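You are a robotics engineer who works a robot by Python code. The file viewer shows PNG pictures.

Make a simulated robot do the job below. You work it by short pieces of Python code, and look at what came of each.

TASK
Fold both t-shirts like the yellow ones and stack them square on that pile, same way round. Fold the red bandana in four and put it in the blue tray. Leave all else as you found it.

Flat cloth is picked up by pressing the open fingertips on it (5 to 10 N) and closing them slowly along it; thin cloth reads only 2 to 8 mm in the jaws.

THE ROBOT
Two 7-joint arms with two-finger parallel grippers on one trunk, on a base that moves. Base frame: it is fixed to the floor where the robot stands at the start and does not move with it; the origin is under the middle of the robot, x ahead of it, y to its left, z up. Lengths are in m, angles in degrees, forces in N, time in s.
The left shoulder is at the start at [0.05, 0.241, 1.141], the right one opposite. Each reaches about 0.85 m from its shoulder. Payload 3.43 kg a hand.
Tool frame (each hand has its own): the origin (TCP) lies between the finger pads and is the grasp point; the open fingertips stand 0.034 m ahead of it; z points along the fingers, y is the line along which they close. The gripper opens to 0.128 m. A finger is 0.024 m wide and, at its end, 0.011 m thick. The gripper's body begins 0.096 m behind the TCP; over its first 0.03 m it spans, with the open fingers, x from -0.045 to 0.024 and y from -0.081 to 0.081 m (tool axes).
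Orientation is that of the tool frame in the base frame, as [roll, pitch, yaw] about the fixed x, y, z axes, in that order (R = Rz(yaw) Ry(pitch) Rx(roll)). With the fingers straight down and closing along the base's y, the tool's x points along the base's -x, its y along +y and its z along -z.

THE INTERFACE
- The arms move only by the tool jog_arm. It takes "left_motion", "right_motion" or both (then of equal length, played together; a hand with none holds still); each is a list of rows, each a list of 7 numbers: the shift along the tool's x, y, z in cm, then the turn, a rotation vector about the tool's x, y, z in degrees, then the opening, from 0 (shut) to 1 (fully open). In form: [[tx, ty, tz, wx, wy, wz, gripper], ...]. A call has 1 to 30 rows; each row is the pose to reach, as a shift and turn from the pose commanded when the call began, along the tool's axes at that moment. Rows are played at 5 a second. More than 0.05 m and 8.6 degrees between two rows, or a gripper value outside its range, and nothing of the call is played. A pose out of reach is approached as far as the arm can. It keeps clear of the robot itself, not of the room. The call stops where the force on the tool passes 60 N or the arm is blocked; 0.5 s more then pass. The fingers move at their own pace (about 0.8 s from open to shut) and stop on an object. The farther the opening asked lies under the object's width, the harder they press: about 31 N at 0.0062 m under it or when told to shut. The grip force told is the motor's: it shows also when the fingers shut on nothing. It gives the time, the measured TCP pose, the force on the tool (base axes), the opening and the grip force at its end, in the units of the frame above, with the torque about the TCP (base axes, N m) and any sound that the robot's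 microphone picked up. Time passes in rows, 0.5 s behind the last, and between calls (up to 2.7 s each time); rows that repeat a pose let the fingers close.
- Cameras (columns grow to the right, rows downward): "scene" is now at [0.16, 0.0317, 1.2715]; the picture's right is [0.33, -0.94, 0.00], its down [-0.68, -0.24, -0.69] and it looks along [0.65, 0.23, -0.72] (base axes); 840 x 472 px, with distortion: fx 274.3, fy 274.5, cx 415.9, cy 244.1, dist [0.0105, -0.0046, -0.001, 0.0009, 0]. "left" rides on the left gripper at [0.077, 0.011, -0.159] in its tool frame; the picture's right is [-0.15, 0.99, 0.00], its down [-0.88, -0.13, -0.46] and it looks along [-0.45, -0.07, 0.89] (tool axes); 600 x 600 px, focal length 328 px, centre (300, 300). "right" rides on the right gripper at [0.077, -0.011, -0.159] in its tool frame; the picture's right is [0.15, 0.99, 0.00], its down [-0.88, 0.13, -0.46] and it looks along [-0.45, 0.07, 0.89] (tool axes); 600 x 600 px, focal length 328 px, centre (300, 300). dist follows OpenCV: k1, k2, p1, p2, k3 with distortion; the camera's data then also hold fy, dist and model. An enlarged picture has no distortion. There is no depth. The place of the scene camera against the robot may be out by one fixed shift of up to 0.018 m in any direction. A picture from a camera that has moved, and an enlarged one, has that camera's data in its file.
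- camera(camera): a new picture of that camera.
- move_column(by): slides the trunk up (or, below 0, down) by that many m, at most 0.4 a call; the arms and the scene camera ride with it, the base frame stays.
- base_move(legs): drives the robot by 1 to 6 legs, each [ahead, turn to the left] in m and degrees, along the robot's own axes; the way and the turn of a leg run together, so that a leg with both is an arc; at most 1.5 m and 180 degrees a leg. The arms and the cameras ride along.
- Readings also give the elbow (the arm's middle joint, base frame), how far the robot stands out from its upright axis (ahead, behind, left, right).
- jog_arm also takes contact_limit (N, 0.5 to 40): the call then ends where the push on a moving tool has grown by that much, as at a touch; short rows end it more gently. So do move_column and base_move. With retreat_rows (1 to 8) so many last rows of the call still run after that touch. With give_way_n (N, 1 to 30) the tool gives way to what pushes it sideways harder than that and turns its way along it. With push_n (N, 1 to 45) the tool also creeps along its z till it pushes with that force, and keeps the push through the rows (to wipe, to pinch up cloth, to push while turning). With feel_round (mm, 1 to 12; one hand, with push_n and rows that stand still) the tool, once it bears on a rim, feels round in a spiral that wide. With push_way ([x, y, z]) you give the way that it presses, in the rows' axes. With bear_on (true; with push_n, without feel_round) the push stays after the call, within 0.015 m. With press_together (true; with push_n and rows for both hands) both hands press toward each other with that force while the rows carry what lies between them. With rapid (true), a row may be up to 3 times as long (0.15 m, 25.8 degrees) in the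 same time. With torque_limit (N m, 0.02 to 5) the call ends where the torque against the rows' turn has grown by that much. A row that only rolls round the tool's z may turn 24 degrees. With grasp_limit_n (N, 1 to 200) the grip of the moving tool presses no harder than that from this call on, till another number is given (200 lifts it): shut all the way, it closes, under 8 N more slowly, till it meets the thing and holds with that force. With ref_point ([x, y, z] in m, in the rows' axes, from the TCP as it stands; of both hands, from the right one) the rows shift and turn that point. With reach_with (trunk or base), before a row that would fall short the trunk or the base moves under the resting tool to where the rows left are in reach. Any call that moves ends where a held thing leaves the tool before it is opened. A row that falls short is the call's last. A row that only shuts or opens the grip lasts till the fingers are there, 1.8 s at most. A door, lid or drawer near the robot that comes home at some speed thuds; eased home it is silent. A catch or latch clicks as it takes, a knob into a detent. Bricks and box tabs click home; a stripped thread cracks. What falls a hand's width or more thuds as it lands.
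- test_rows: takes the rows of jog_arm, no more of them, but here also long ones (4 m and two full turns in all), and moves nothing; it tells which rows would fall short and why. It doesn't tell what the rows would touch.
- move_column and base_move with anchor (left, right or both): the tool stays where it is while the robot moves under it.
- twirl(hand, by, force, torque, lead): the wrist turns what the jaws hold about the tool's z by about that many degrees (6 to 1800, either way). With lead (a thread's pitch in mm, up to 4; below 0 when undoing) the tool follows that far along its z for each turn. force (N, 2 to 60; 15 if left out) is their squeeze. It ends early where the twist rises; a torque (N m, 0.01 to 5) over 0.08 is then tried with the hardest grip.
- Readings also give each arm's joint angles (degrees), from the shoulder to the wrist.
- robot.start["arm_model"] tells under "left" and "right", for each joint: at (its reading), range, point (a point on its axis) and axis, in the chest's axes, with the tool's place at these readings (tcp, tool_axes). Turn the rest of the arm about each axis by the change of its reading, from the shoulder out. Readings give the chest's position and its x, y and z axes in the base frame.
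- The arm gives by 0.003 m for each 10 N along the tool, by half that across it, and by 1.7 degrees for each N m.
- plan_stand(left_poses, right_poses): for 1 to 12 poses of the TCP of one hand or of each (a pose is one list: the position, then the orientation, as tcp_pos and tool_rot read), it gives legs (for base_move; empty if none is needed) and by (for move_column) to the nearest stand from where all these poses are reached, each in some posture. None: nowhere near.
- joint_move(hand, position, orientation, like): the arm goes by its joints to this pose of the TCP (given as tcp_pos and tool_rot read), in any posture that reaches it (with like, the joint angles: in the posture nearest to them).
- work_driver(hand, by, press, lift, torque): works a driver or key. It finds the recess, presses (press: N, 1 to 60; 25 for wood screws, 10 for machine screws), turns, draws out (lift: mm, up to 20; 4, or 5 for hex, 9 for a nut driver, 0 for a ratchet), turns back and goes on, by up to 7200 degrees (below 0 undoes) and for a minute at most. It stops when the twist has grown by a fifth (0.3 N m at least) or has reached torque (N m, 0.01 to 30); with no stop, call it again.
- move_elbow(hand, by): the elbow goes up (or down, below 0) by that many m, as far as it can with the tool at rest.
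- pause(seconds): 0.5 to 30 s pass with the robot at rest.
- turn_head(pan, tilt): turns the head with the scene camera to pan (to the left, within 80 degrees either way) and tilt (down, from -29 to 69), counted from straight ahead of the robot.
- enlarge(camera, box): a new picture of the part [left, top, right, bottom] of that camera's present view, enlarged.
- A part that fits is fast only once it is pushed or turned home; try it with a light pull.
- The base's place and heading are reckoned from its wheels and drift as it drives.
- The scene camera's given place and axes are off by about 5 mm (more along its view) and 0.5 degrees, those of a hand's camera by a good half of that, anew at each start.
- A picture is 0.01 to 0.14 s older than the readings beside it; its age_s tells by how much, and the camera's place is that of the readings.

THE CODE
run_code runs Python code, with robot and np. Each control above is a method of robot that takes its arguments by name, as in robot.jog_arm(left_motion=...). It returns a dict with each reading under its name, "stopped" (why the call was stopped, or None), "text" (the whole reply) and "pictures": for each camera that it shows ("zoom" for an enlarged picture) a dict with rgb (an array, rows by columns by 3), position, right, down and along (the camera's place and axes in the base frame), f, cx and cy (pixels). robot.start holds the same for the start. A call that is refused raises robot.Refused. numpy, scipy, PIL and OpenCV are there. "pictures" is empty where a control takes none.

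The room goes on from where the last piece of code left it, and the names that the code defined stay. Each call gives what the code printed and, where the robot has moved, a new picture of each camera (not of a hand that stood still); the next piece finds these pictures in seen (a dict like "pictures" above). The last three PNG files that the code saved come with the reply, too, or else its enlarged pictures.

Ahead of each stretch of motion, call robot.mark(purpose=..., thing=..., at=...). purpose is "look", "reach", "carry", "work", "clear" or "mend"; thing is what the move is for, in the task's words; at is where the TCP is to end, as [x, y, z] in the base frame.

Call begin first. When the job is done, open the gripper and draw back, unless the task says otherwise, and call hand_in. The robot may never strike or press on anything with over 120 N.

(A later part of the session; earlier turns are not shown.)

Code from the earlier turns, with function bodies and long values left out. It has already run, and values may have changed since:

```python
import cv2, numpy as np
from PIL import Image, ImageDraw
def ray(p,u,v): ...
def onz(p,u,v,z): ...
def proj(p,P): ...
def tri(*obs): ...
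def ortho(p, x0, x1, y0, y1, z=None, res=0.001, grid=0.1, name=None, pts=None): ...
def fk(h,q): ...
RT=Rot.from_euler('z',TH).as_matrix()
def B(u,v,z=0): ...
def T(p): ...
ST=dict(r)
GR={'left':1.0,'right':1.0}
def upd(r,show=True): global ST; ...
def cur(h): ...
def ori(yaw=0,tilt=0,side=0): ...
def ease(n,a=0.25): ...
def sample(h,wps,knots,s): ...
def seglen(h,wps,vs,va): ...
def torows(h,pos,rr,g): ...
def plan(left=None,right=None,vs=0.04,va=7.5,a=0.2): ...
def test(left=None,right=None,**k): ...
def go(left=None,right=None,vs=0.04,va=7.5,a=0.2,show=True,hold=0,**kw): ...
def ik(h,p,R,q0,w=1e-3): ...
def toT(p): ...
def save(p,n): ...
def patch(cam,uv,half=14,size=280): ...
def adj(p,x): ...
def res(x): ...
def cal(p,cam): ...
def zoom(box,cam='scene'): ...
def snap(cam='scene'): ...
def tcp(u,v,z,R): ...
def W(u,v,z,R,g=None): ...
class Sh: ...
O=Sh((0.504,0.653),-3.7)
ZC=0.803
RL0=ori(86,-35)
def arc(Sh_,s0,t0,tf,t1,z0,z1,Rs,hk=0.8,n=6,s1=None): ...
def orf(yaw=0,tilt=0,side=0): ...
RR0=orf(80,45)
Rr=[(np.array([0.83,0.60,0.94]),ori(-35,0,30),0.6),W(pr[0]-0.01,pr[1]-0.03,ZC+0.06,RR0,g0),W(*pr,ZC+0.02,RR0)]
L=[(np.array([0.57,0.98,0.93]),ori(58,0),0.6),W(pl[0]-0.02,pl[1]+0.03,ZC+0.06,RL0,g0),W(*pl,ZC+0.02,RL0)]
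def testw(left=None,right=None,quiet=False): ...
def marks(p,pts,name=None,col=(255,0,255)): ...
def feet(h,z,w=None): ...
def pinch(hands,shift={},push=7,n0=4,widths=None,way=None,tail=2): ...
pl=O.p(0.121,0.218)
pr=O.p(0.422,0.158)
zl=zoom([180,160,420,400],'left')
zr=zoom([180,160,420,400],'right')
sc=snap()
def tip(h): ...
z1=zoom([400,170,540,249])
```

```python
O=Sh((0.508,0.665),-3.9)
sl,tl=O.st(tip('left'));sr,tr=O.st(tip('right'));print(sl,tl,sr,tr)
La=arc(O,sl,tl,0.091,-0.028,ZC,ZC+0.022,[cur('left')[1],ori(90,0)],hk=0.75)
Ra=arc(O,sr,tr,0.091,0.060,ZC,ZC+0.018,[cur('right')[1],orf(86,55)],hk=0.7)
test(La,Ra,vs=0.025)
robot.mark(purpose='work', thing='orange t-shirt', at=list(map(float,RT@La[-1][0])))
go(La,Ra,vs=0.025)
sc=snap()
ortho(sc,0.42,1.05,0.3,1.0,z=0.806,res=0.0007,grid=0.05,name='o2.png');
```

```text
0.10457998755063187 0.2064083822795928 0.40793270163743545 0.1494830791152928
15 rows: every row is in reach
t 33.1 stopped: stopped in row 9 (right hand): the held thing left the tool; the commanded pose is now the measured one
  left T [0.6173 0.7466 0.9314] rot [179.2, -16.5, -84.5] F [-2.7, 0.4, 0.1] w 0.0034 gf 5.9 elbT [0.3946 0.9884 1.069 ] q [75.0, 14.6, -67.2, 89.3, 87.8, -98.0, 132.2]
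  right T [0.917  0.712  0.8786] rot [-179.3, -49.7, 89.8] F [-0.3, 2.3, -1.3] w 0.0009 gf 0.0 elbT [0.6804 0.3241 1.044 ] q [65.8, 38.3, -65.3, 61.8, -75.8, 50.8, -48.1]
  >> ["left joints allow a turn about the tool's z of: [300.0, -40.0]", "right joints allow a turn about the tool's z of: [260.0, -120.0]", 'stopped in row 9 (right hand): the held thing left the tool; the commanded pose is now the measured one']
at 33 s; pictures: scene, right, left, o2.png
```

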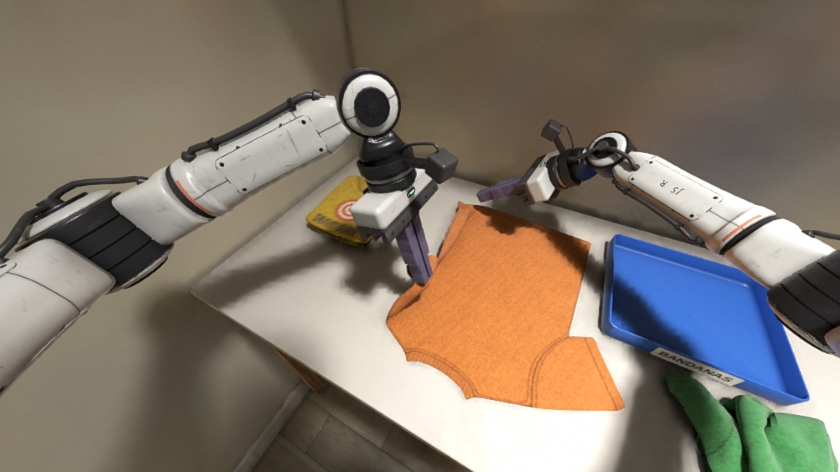

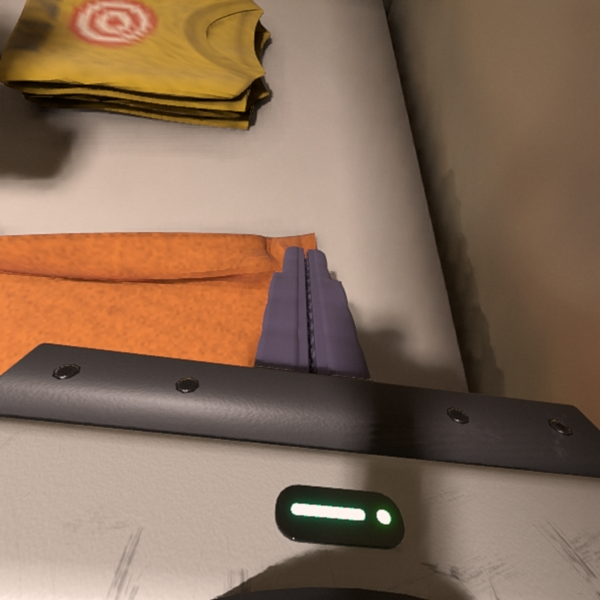

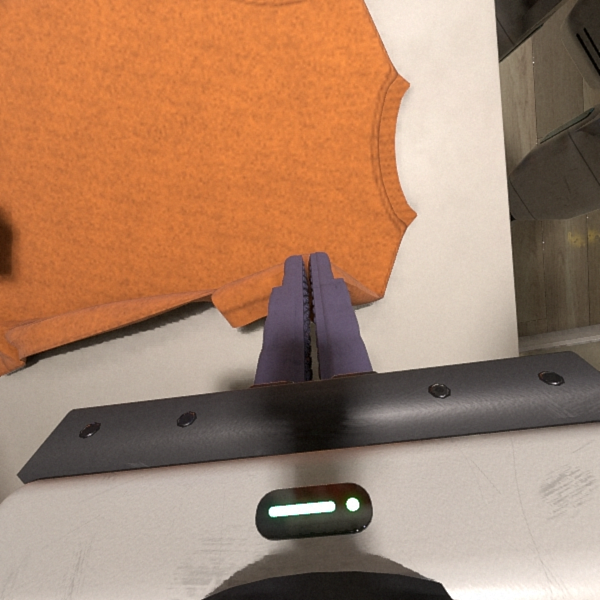

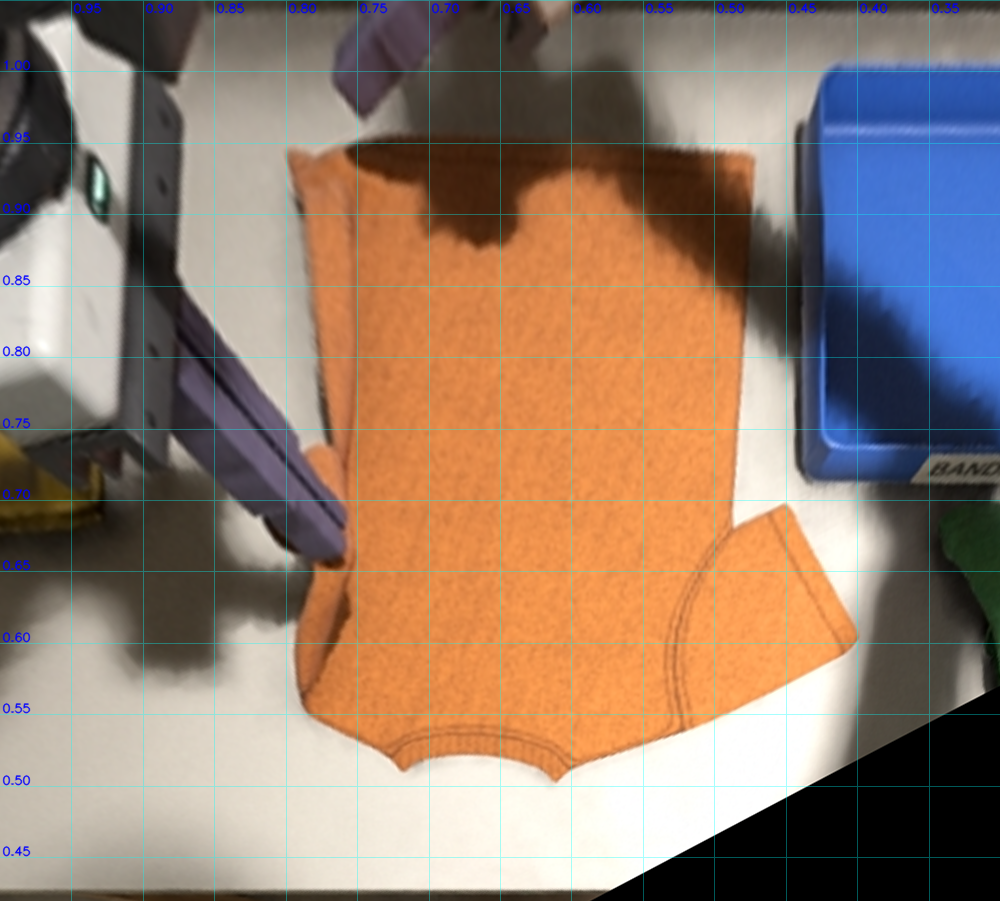

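```python
z1=zoom([370,180,590,330]);save(z1,'z1.png')
z2=zoom([0,180,420,600],'right');save(z2,'z2.png')
z3=zoom([0,200,300,500],'left');save(z3,'z3.png')
```

```text
at 37 s; pictures: z1.png, z2.png, z3.png
```

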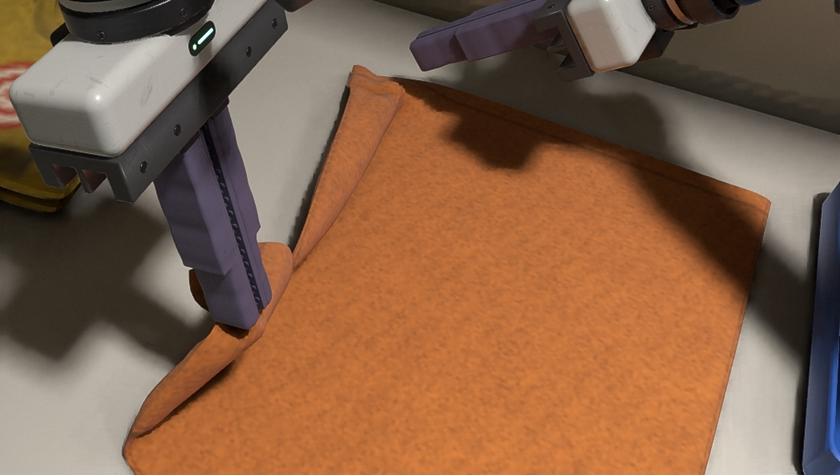

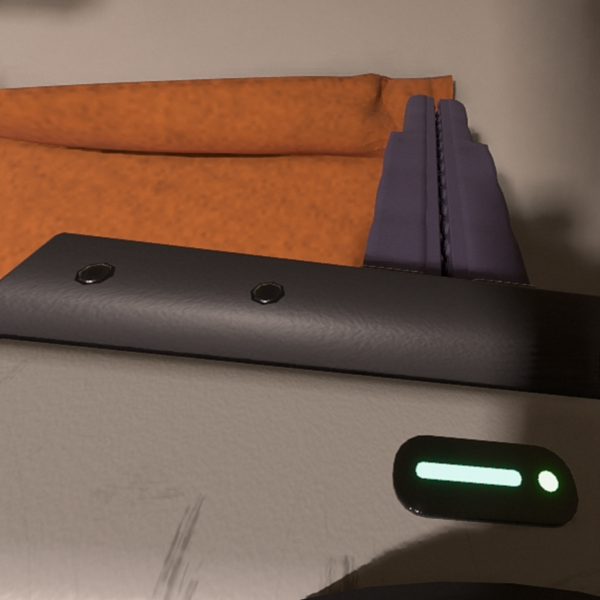

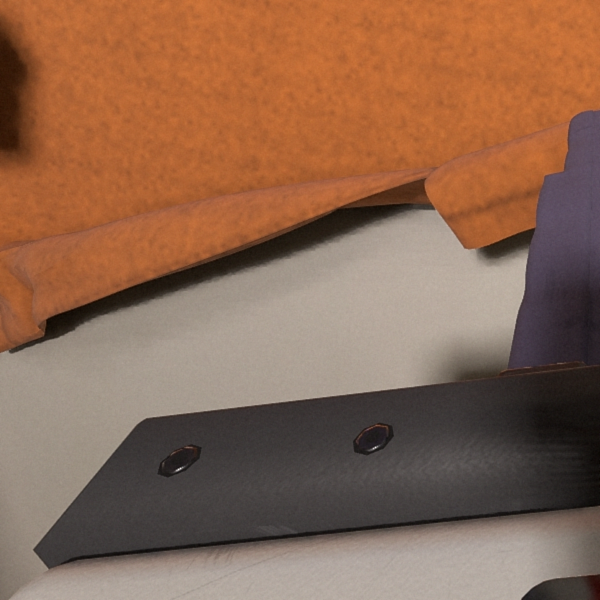

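```python
print('corner',tri((z1,355,66),(z2,452,75)))
print('wrinkle',tri((z2,378,75),(z3,46,320)), tri((z1,348,87),(z2,378,75)))
z4=zoom([430,180,520,231]);save(z4,'z4.png')
ortho(z2,0.78,1.0,0.68,0.86,z=0.805,res=0.0003,grid=0.02,name='o1.png');
for yaw,tl_ in [(80,30),(80,35),(70,30),(60,25),(60,30),(50,25)]:
    R=orf(yaw,tl_);print(yaw,tl_,end=' ');testw(None,[W(0.915,0.78,ZC+0.04,R),W(0.915,0.78,ZC-0.004,R)])
```

```text
corner (array([0.9419, 0.7977, 0.8075]), [0.0002926081535048341, 0.0002926081535048769])
wrinkle (array([0.8972, 0.7829, 0.8201]), [0.004290974814495663, 0.0042909748144956]) (array([0.8987, 0.7879, 0.8199]), [2.0416967069726516e-05, 2.0416967069743955e-05])
80 30 every row is in reach
80 35 every row is in reach
70 30 every row is in reach
60 25 every row is in reach
60 30 every row is in reach
50 25 every row is in reach
at 39 s; pictures: scene, z4.png, o1.png
```

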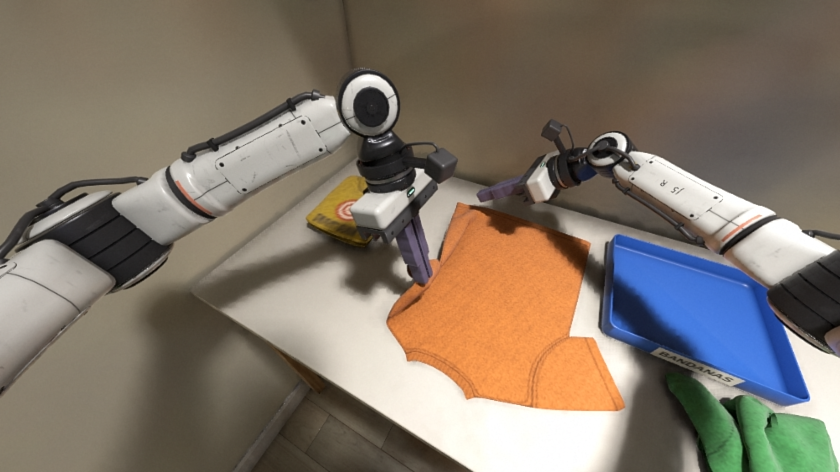

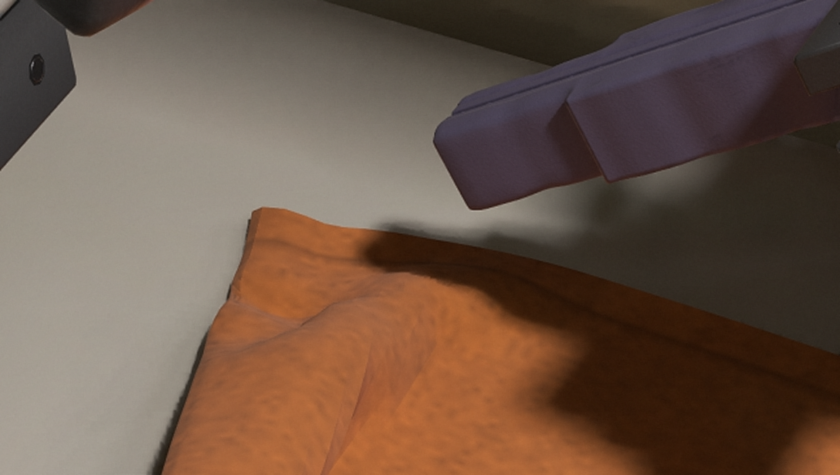

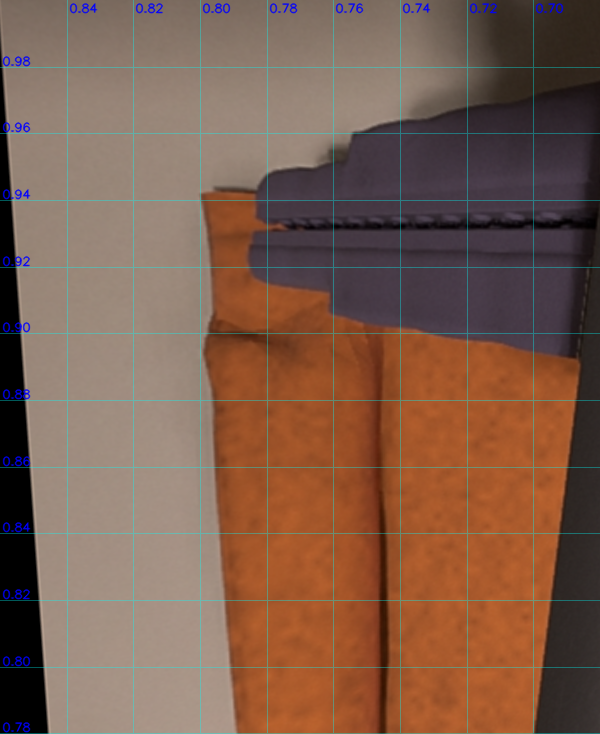

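```python
R=orf(82,30)
robot.mark(purpose='mend', thing='orange t-shirt', at=list(map(float,RT@tcp(0.904,0.785,ZC,R))))
go(None,[W(0.910,0.775,0.845,R,0.048/0.128),W(0.904,0.785,0.822,R),W(0.904,0.785,ZC+0.003,R)],vs=0.02,va=6)
zr0=zoom([180,160,420,400],'right')
pinch(['right'],{},push=8,tail=3)
zr=zoom([180,160,420,400],'right')
Image.fromarray(np.hstack([zr0['rgb'],zr['rgb']])).save('m.png')
z4=zoom([420,175,530,237]);save(z4,'z4.png')
```

```text
t 40.3 stopped: None
  left T [0.6172 0.7469 0.9314] rot [179.2, -16.7, -84.5] F [-2.6, -0.8, 0.2] w 0.0034 gf 6.0 elbT [0.3936 0.9885 1.069 ] q [74.9, 14.6, -67.1, 89.3, 87.9, -97.9, 132.1]
  right T [0.9017 0.7685 0.8412] rot [-179.9, -29.7, 89.4] F [1.1, 1.2, -2.5] w 0.0479 gf 0.1 elbT [0.686  0.4292 1.073 ] q [75.9, 20.1, -77.5, 44.9, -88.0, 60.7, -35.0]
  >> ["right joints allow a turn about the tool's z of: [200.0, -130.0]"]
t 48.4 stopped: None
  left T [0.6167 0.7468 0.9317] rot [179.3, -16.7, -84.5] F [-1.8, -0.7, -0.1] w 0.0036 gf 6.7 elbT [0.3936 0.9885 1.069 ] q [74.9, 14.6, -67.1, 89.3, 87.9, -97.9, 132.1]
  right T [0.9019 0.7699 0.8372] rot [179.7, -30.4, 89.3] F [-0.4, 0.3, 8.0] w 0.0063 gf 8.6 elbT [0.686  0.4292 1.069 ] q [75.3, 20.1, -77.4, 44.8, -88.1, 59.5, -35.2]
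  >> ['left_mean force: [-2.01, -1.02, 0.0]', 'right_mean force: [-0.33, 0.58, 7.51]', "right joints allow a turn about the tool's z of: [210.0, -130.0]"]
at 48 s; pictures: scene, right, m.png, z4.png
```

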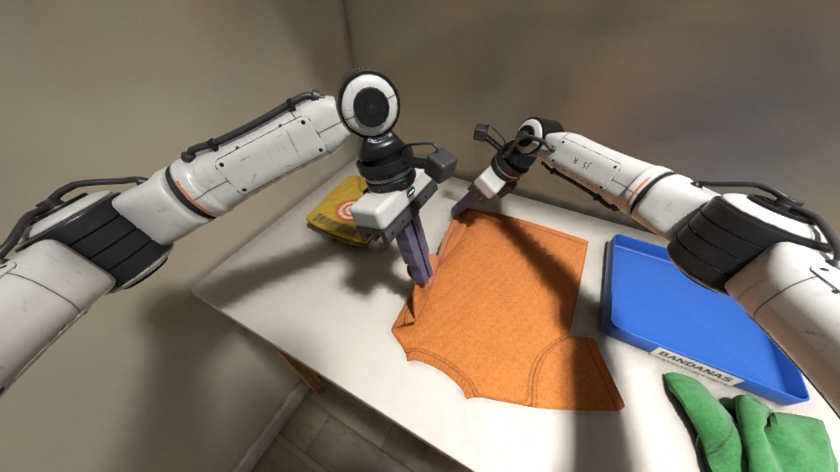

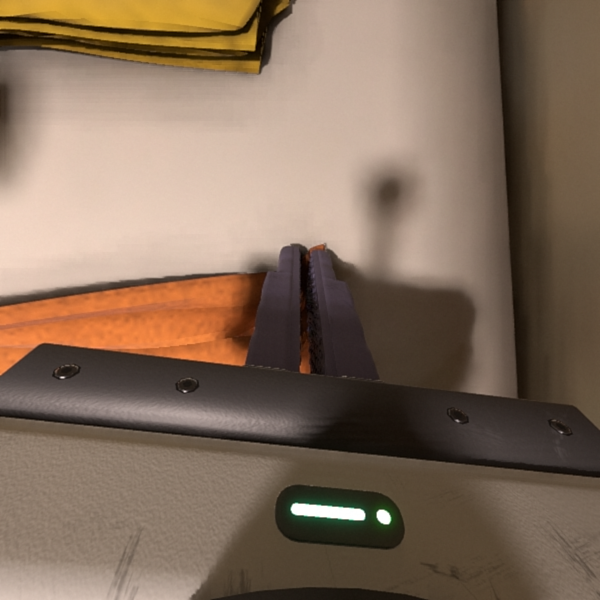

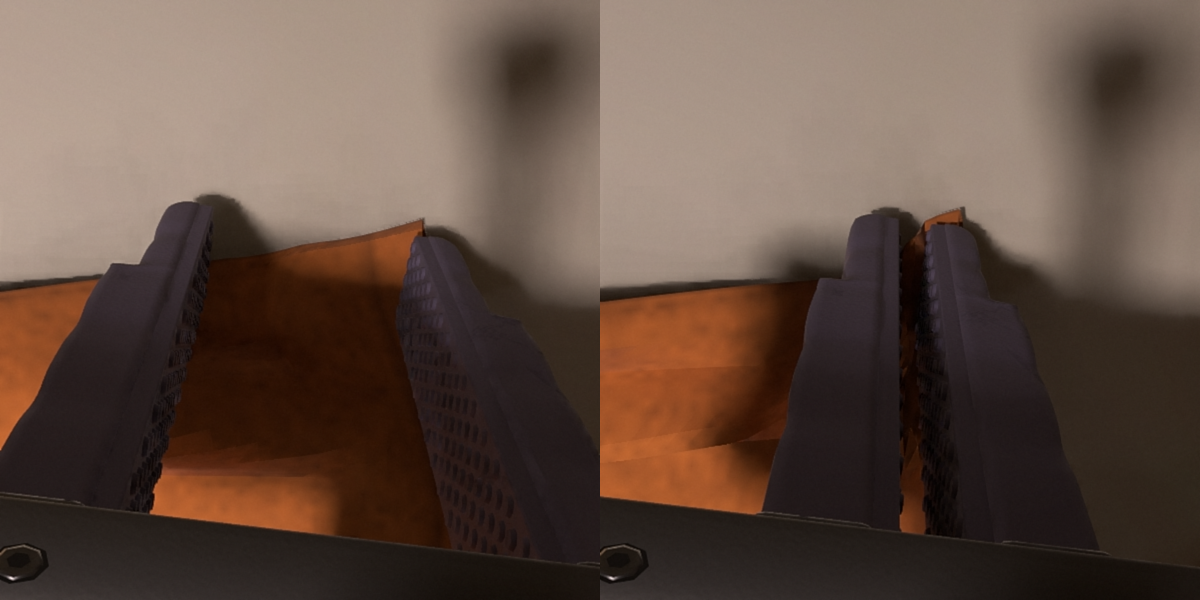

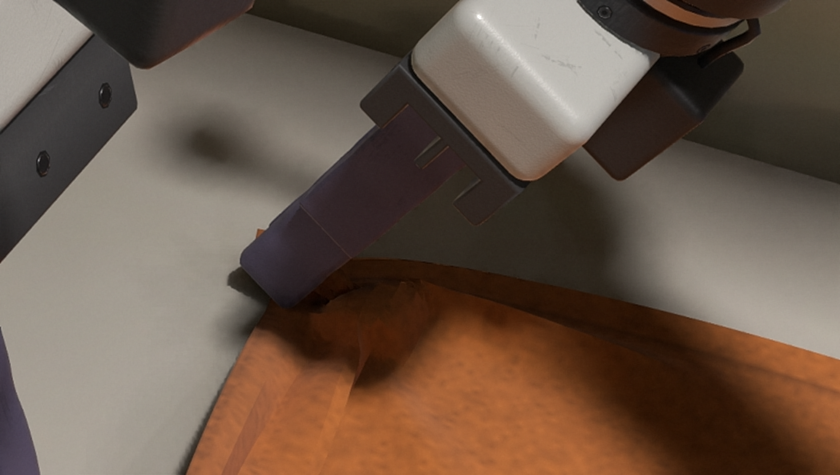

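```python
sl,tl=O.st(tip('left'));sr,tr=O.st(tip('right'));print(sl,tl,tip('left'),sr,tr)
La=[W(*O.p(sl,tl-0.002),0.902,ori(88,-15)),W(*O.p(sl,0.06),0.897,ori(89,-11)),W(*O.p(0.106,0.01),0.868,ori(90,-5)),W(*O.p(0.108,-0.025),0.832,ori(90,0))]
Ra=[W(*O.p(0.39,0.135),0.828,orf(83,36)),W(*O.p(0.393,0.10),0.845,orf(84,45)),W(*O.p(0.396,0.07),0.837,orf(85,54)),W(*O.p(0.398,0.052),0.822,orf(86,60))]
test(La,Ra,vs=0.02,va=5)
robot.mark(purpose='work', thing='orange t-shirt', at=list(map(float,RT@La[-1][0])))
go(La,Ra,vs=0.02,va=5)
sc=snap()
ortho(sc,0.42,1.05,0.3,1.0,z=0.806,res=0.0007,grid=0.05,name='o2.png');
z1=zoom([370,190,620,420]);save(z1,'z1.png')
```

```text
0.10283085880606128 0.07921623067747617 [0.616  0.737  0.8957] 0.38725924315649063 0.1485474268562055
11 rows: every row is in reach
t 51.2 stopped: None
  left T [0.6144 0.6334 0.8656] rot [179.8, 0.3, -82.6] F [-0.9, 0.9, 1.4] w 0.0034 gf 6.3 elbT [0.4503 0.8813 1.065 ] q [75.0, -7.6, -81.7, 82.9, 73.9, -98.4, 150.1]
  right T [0.9066 0.6591 0.8433] rot [-179.6, -59.5, 93.3] F [-0.3, 4.4, 0.6] w 0.0046 gf 31.6 elbT [0.6535 0.2802 1.005 ] q [51.9, 44.1, -54.7, 62.5, -61.2, 50.0, -70.9]
  >> ["left joints allow a turn about the tool's z of: [320.0, -30.0]", "right joints allow a turn about the tool's z of: [290.0, -100.0]"]
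at 51 s; pictures: scene, right, left, o2.png, z1.png
```

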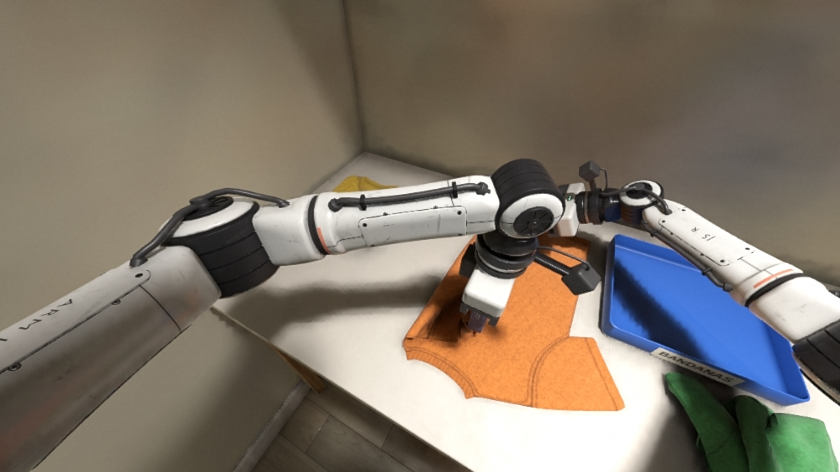

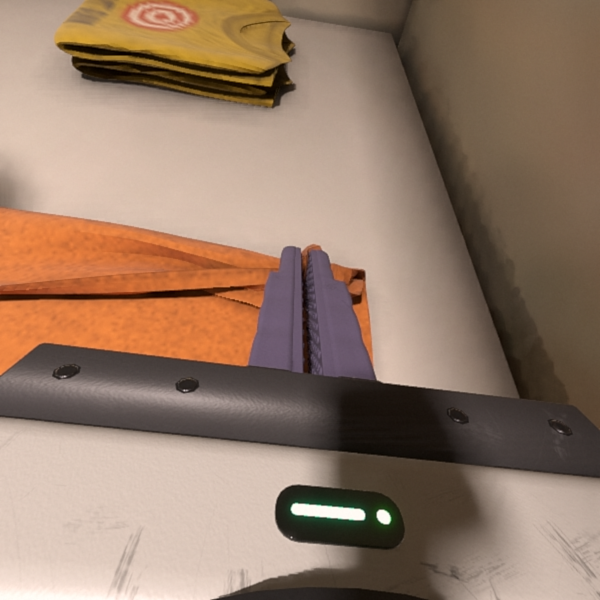

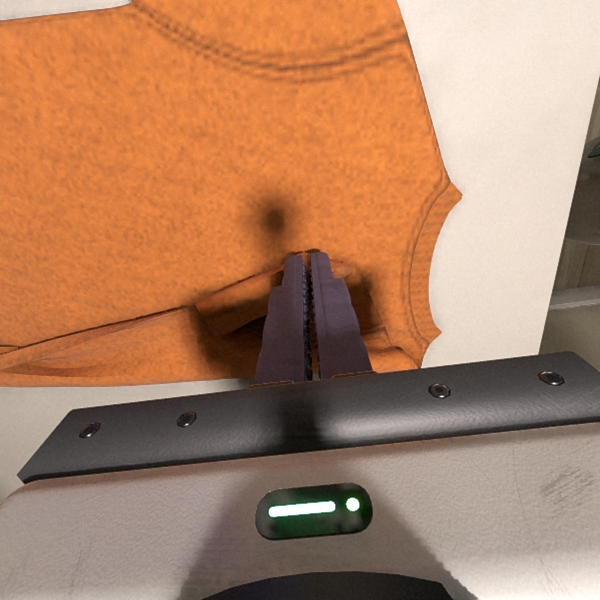

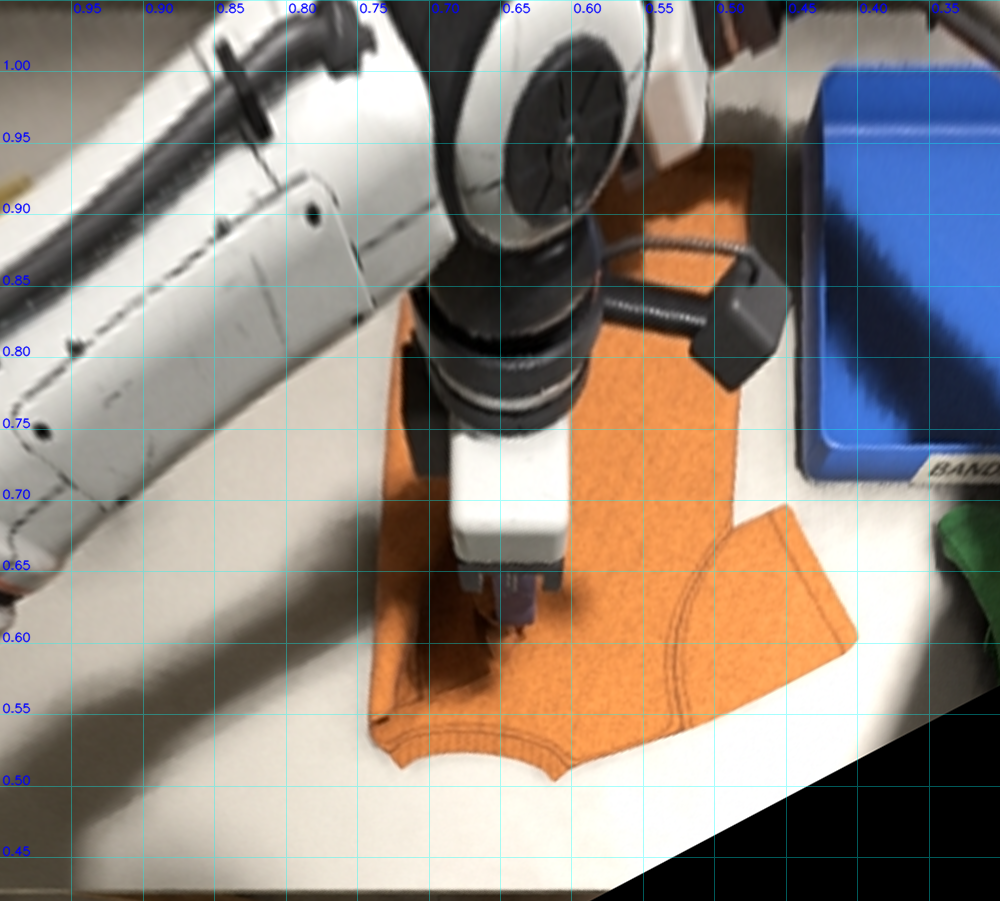

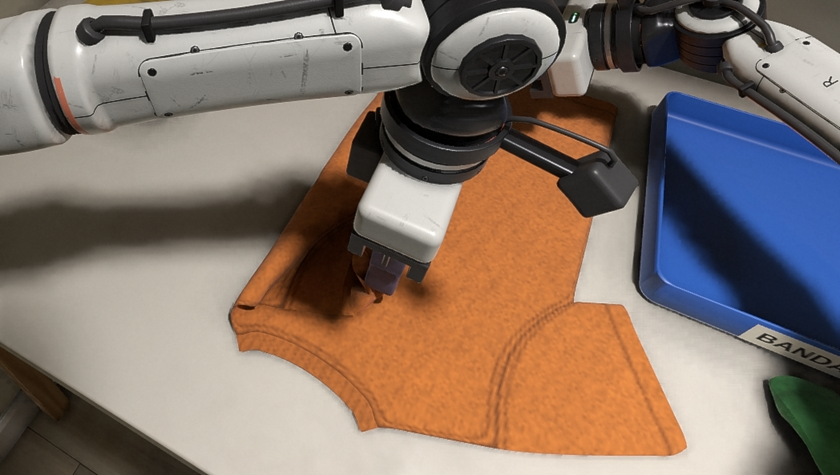

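```python
z2=zoom([100,150,420,470],'right');z3=zoom([150,180,470,500],'left')
Image.fromarray(np.hstack([z3['rgb'],z2['rgb']])).save('m.png')
pr_=snap('right');pl_=snap('left')
a1=ortho(pr_,0.45,1.0,0.55,0.85,z=0.808,res=0.0006,grid=0.05);a2=ortho(pl_,0.45,1.0,0.45,0.85,z=0.808,res=0.0006,grid=0.05)
Image.fromarray(np.hstack([a2,a1])).save('o1.png')
```

```text
at 51 s; pictures: m.png, o1.png
```

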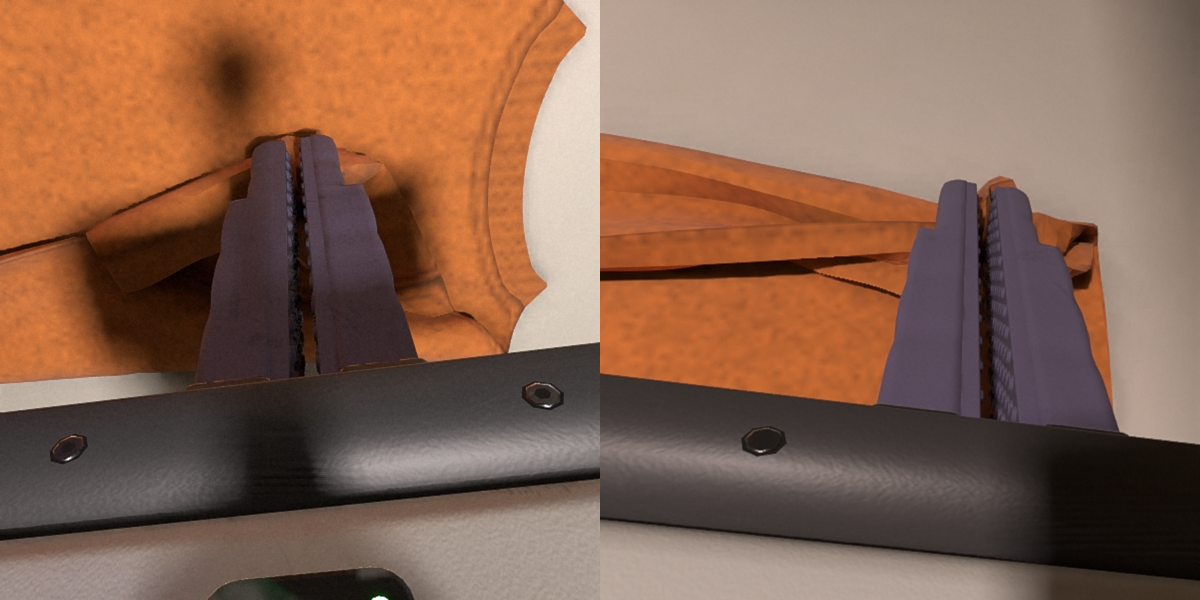

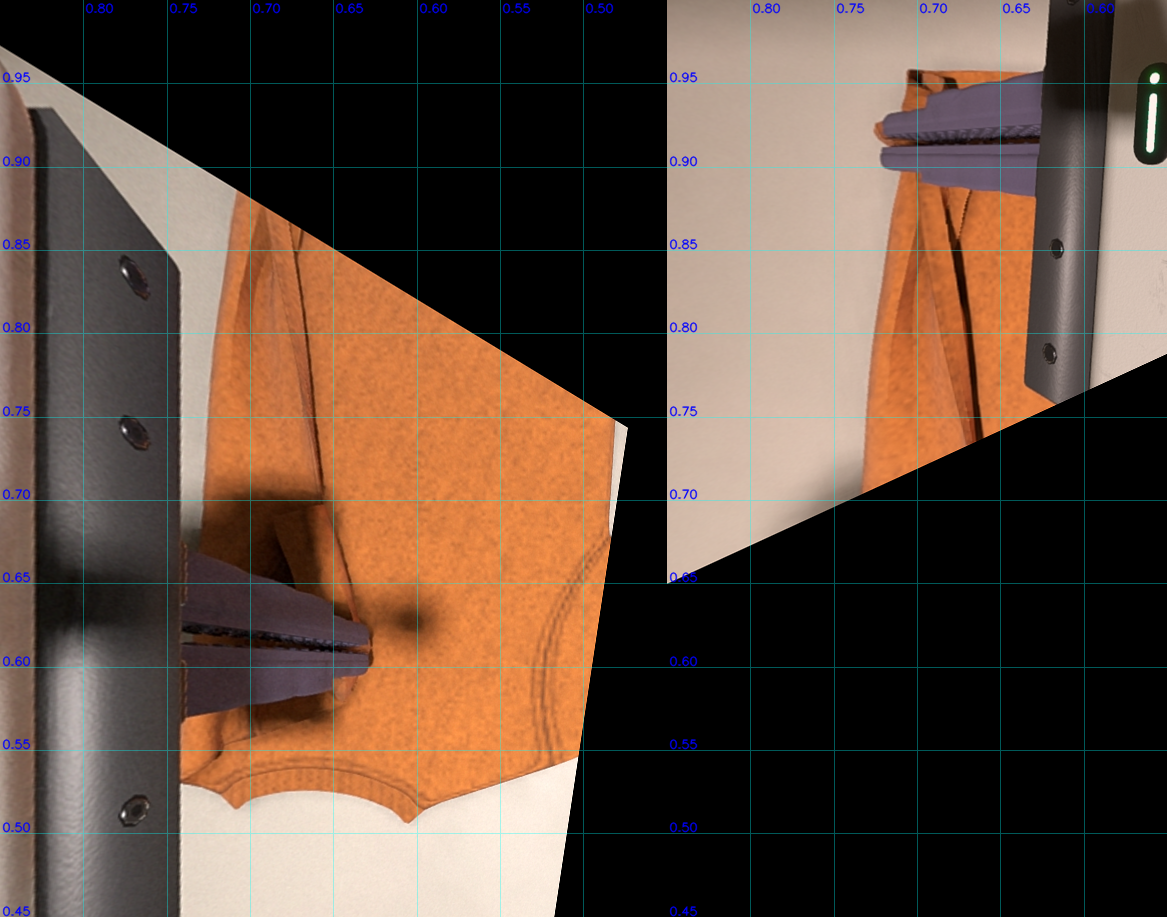

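```python
def unpinch(hands,w1,shift={},push=4,n0=2):
    kw={};ways=[]
    for h in hands:
        p,R=cur(h);ws=list(np.linspace(0.013,w1[h],5))
        d=np.r_[shift.get(h,[0,0])[:2],0.0];d=R[:,1]*(R[:,1]@d);d[2]=0
        rows=[[0,0,0,0,0,0,0.0]]*n0
        for w in ws+[ws[-1]]:
            sft=100*R.T@(-d*(w-0.006)/2);rows.append([*map(float,sft),0,0,0,float(w/0.128)])
        kw[h+'_motion']=rows;ways.append(R.T@np.array([0,0,-1.]))
    wv=np.mean(ways,0);wv/=np.linalg.norm(wv)
    r=robot.jog_arm(**kw,push_n=push,push_way=[float(x) for x in wv])
    for h in hands: GR[h]=w1[h]/0.128
    return upd(r)
La=[W(*O.p(0.106,0.015),0.880,ori(90,-5)),W(*O.p(0.105,0.09),0.905,ori(88,-15)),W(*O.p(0.105,0.17),0.868,ori(87,-27)),W(*O.p(0.105,0.218),0.822,ori(86,-33)),W(*O.p(0.105,0.226),ZC+0.003,ori(86,-33))]
Ra=[W(*O.p(0.398,0.075),0.848,orf(85,52)),W(*O.p(0.398,0.11),0.850,orf(84,44)),W(*O.p(0.398,0.15),0.832,orf(83,36)),W(*O.p(0.398,0.168),0.814,orf(82,32)),W(*O.p(0.398,0.172),ZC+0.003,orf(82,32))]
test(La,Ra,vs=0.028,va=6)
robot.mark(purpose='mend', thing='orange t-shirt', at=list(map(float,RT@La[-1][0])))
go(La,Ra,vs=0.028,va=6)
sc=snap()
ortho(sc,0.42,1.05,0.3,1.0,z=0.803,res=0.0007,grid=0.05,name='o2.png');
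```

```text
14 rows: every row is in reach
t 54.5 stopped: None
  left T [0.6298 0.9016 0.8408] rot [-179.9, -33.2, -86.5] F [-2.4, -1.1, -1.1] w 0.0034 gf 6.1 elbT [0.3374 1.0221 1.024 ] q [63.8, 25.3, -59.3, 62.8, 93.9, -95.0, 90.7]
  right T [0.9136 0.7919 0.8409] rot [-179.5, -32.2, 89.1] F [-0.5, 0.1, -0.2] w 0.0046 gf 31.3 elbT [0.6766 0.4657 1.074 ] q [76.3, 13.0, -75.1, 31.9, -85.4, 59.8, -42.7]
  >> ["left joints allow a turn about the tool's z of: [260.0, -80.0]", "right joints allow a turn about the tool's z of: [210.0, -130.0]"]
at 54 s; pictures: scene, right, left, o2.png
```

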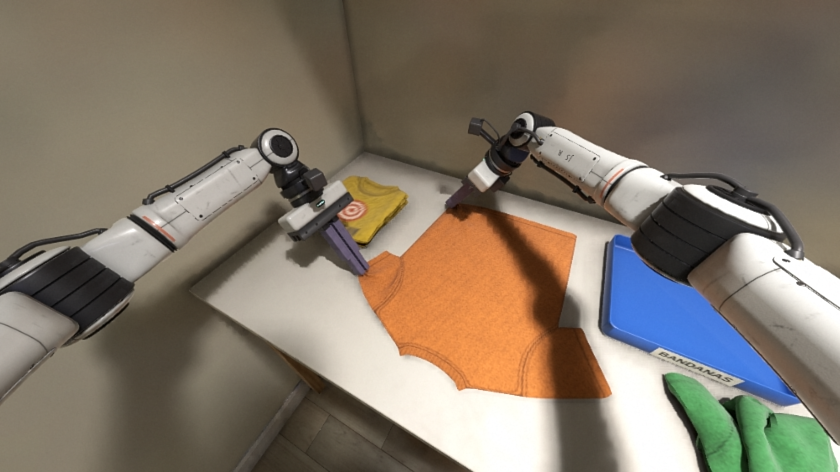

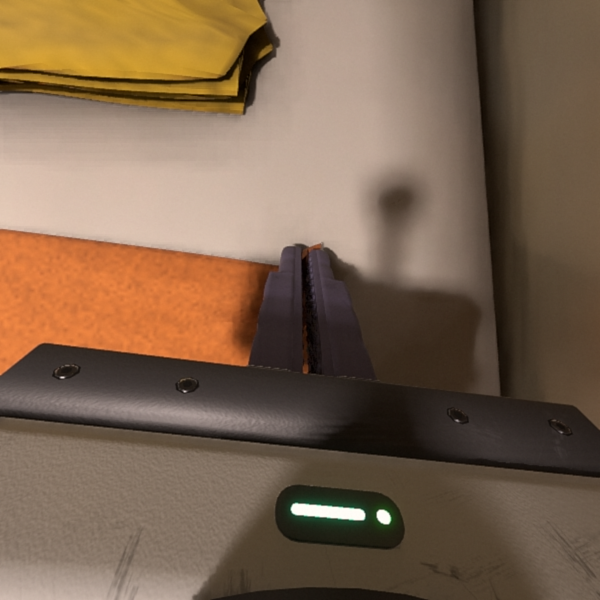

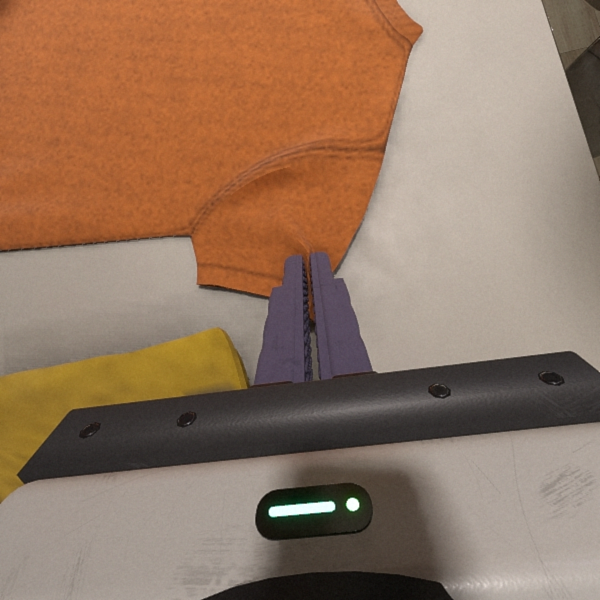

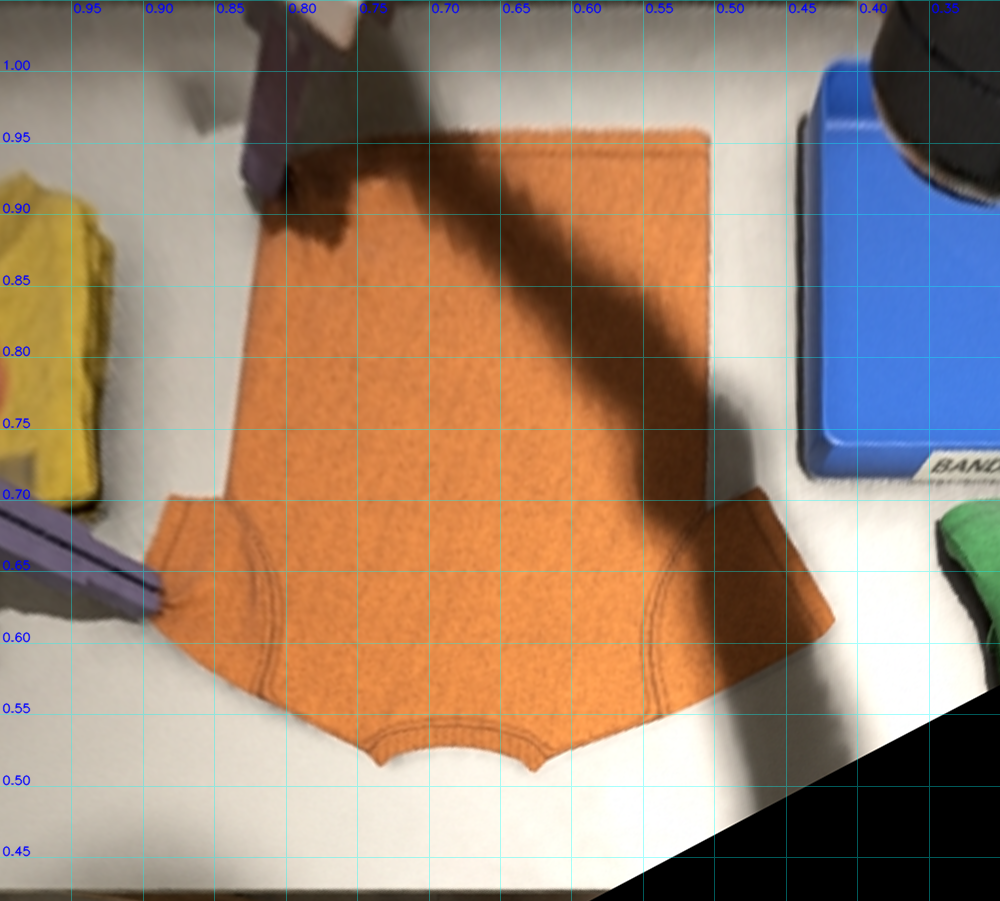

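```python
unpinch(['left','right'],{'left':0.034,'right':0.044},{'left':-O.es,'right':-O.es})
sc=snap()
ortho(sc,0.42,1.05,0.3,1.0,z=0.803,res=0.0007,grid=0.05,name='o2.png');
pr_=snap('right');pl_=snap('left')
a1=ortho(pr_,0.8,1.0,0.72,0.92,z=0.803,res=0.0004,grid=0.02);a2=ortho(pl_,0.55,0.75,0.76,0.96,z=0.803,res=0.0004,grid=0.02)
Image.fromarray(np.hstack([a2[:500,:500],a1[:500,:500]])).save('o1.png')
```

```text
t 56.4 stopped: None
  left T [0.6426 0.9006 0.8392] rot [180.0, -33.1, -86.9] F [-3.2, -0.9, 0.7] w 0.034 gf 0.1 elbT [0.3523 1.0121 1.028 ] q [65.2, 22.2, -59.7, 57.5, 93.1, -95.4, 88.4]
  right T [0.9302 0.7897 0.8373] rot [-179.7, -32.4, 89.3] F [-3.0, 0.9, 2.7] w 0.0439 gf 0.2 elbT [0.6579 0.5156 1.086 ] q [78.6, 3.3, -71.9, 9.4, -81.9, 61.8, -56.9]
  >> ['right hand out of reach, approached as far as the arm can: row 7 (row 7: the arm is stretched; short by 0.001 m and 0.0 degrees)', "left joints allow a turn about the tool's z of: [260.0, -80.0]", "right joints allow a turn about the tool's z of: [0.0, 0.0]"]
at 56 s; pictures: scene, right, left, o2.png, o1.png
```

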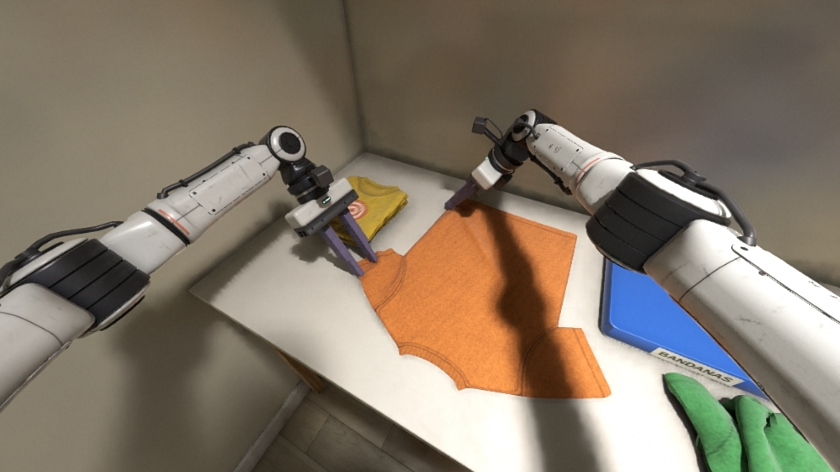

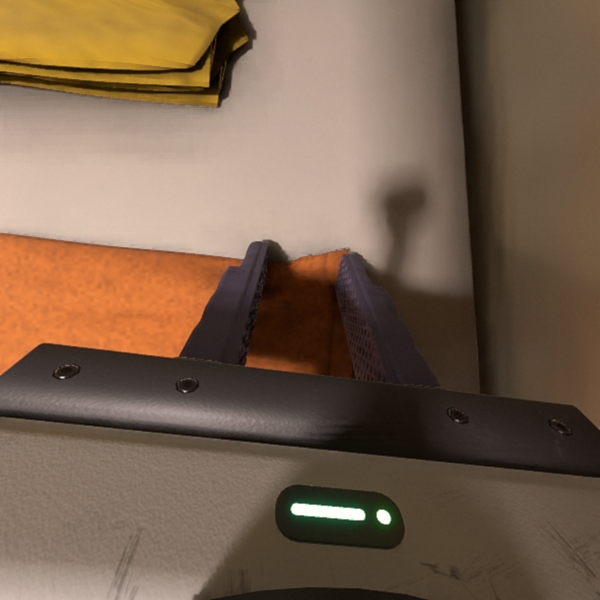

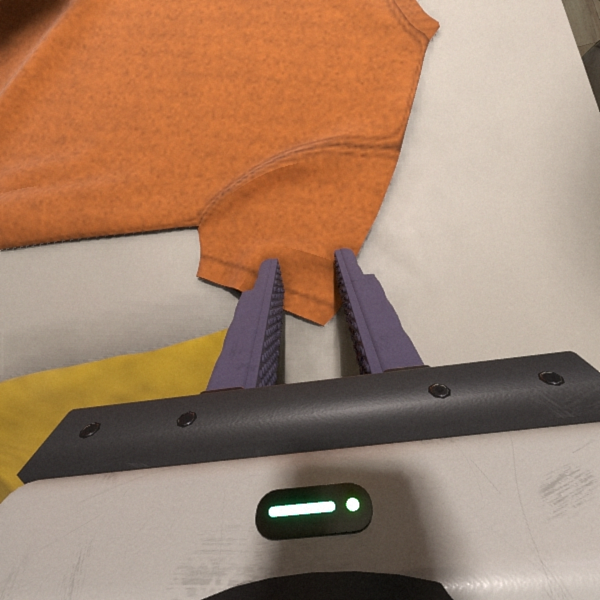

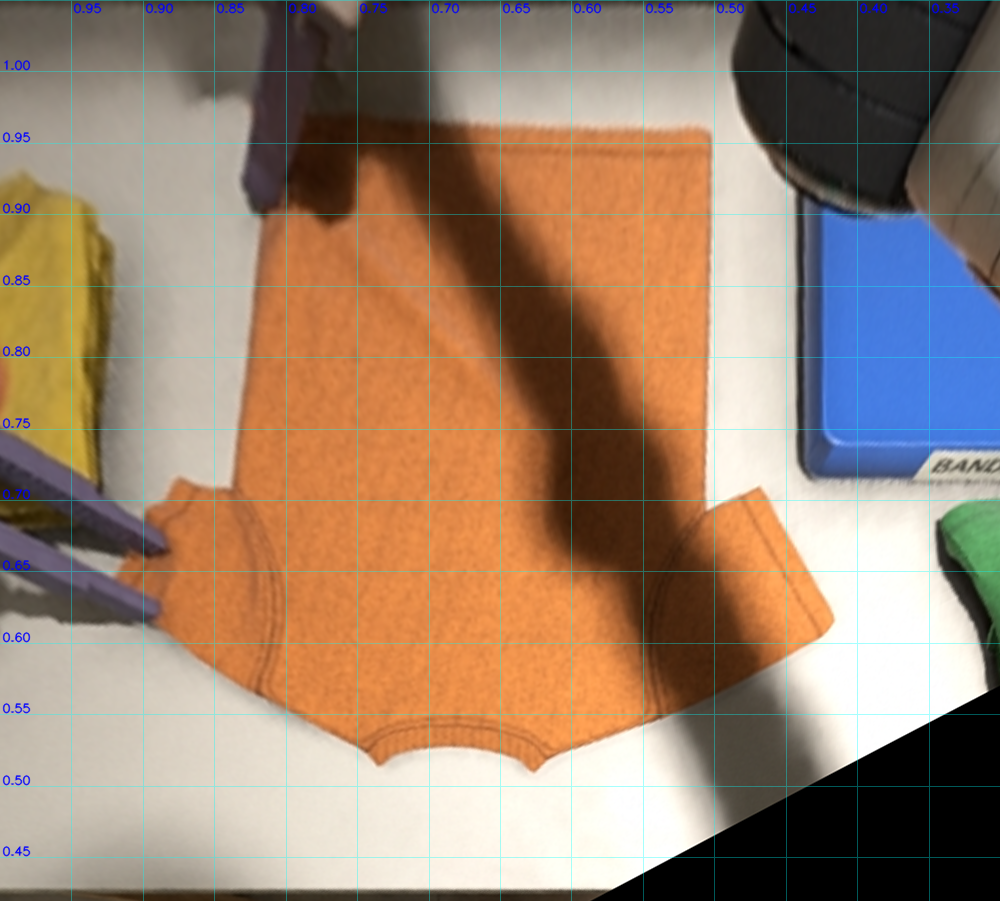

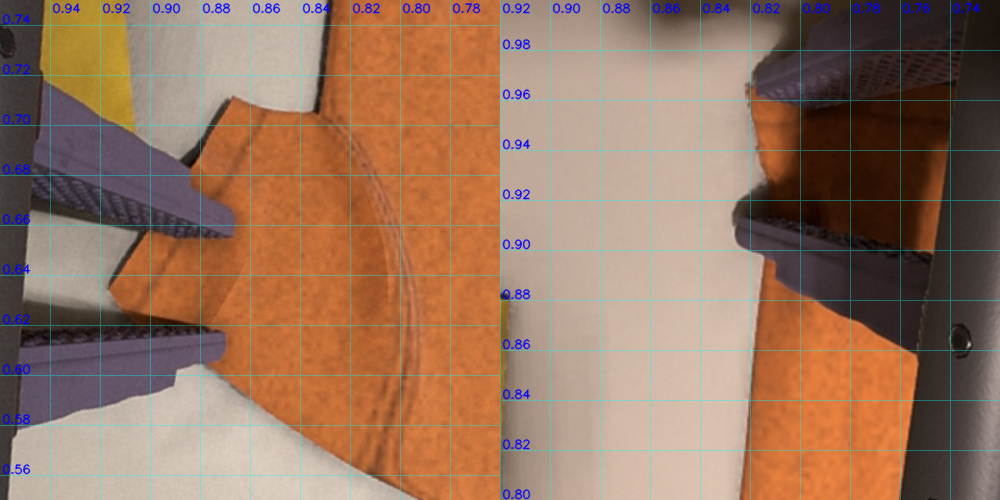

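```python
O=Sh((0.512,0.679),-1.6)
cuffn=np.array([0.635,0.917]);cufff=np.array([0.711,0.868]);cd=(cufff-cuffn)/np.linalg.norm(cufff-cuffn);inw=np.array([cd[1],-cd[0]])
pl=cuffn+0.45*(cufff-cuffn)+0.026*inw;print(pl,O.st(pl),inw,np.degrees(np.arctan2(cd[1],cd[0])))
pr=np.array([0.940,0.788])
gl=0.038/0.128;gr=0.040/0.128
RL0=ori(-33,0);RR0=orf(-2,32)
L=[W(0.645,0.88,ZC+0.03,ori(75,-27),gl),W(0.65,0.872,ZC+0.04,ori(20,-8)),W(*pl,ZC+0.02,RL0)]
Rr=[W(0.925,0.80,ZC+0.03,orf(75,33),gr),W(0.93,0.79,ZC+0.04,orf(35,33)),W(*pr,ZC+0.02,RR0)]
for sideL,sideR in [(20,45),(10,45),(0,45),(30,45)]:
    La=arc(O,0.132,0.180,0.091,0.010,ZC,ZC+0.02,[RL0,ori(29,0,sideL)],hk=0.75)
    Ra=arc(O,0.425,0.100,0.07,0.055,ZC,ZC+0.016,[RR0,orf(-2,25,sideR)],hk=0.7)
    print(sideL,sideR,end=' ');testw(L+[W(*pl,ZC,RL0)]+La,Rr+[W(*pr,ZC,RR0)]+Ra)
```

```text
[0.6551 0.8731] [0.1376 0.198 ] [-0.5419 -0.8405] -32.81136679806816
20 45 left hand would fall short: row 10 (row 10: the arm would meet the robot's body; short by 0.024 m and 8.0 degrees; no clear posture reaches the last pose from here; it does with the tool turned by [-12.0, -9.0, 0.0] degrees about the base axes; with reach_with the robot looks for a place from which the rows are in reach)
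10 45 every row is in reach
0 45 every row is in reach
30 45 left hand would fall short: row 9, 10 (row 9: the arm would meet the robot's body; short by 0.025 m and 7.0 degrees; no clear posture reaches the last pose from here; it does with the tool turned by [-24.0, -18.0, 0.0] degrees about the base axes; with reach_with the robot looks for a place from which the rows are in reach)
at 56 s; pictures: scene
```

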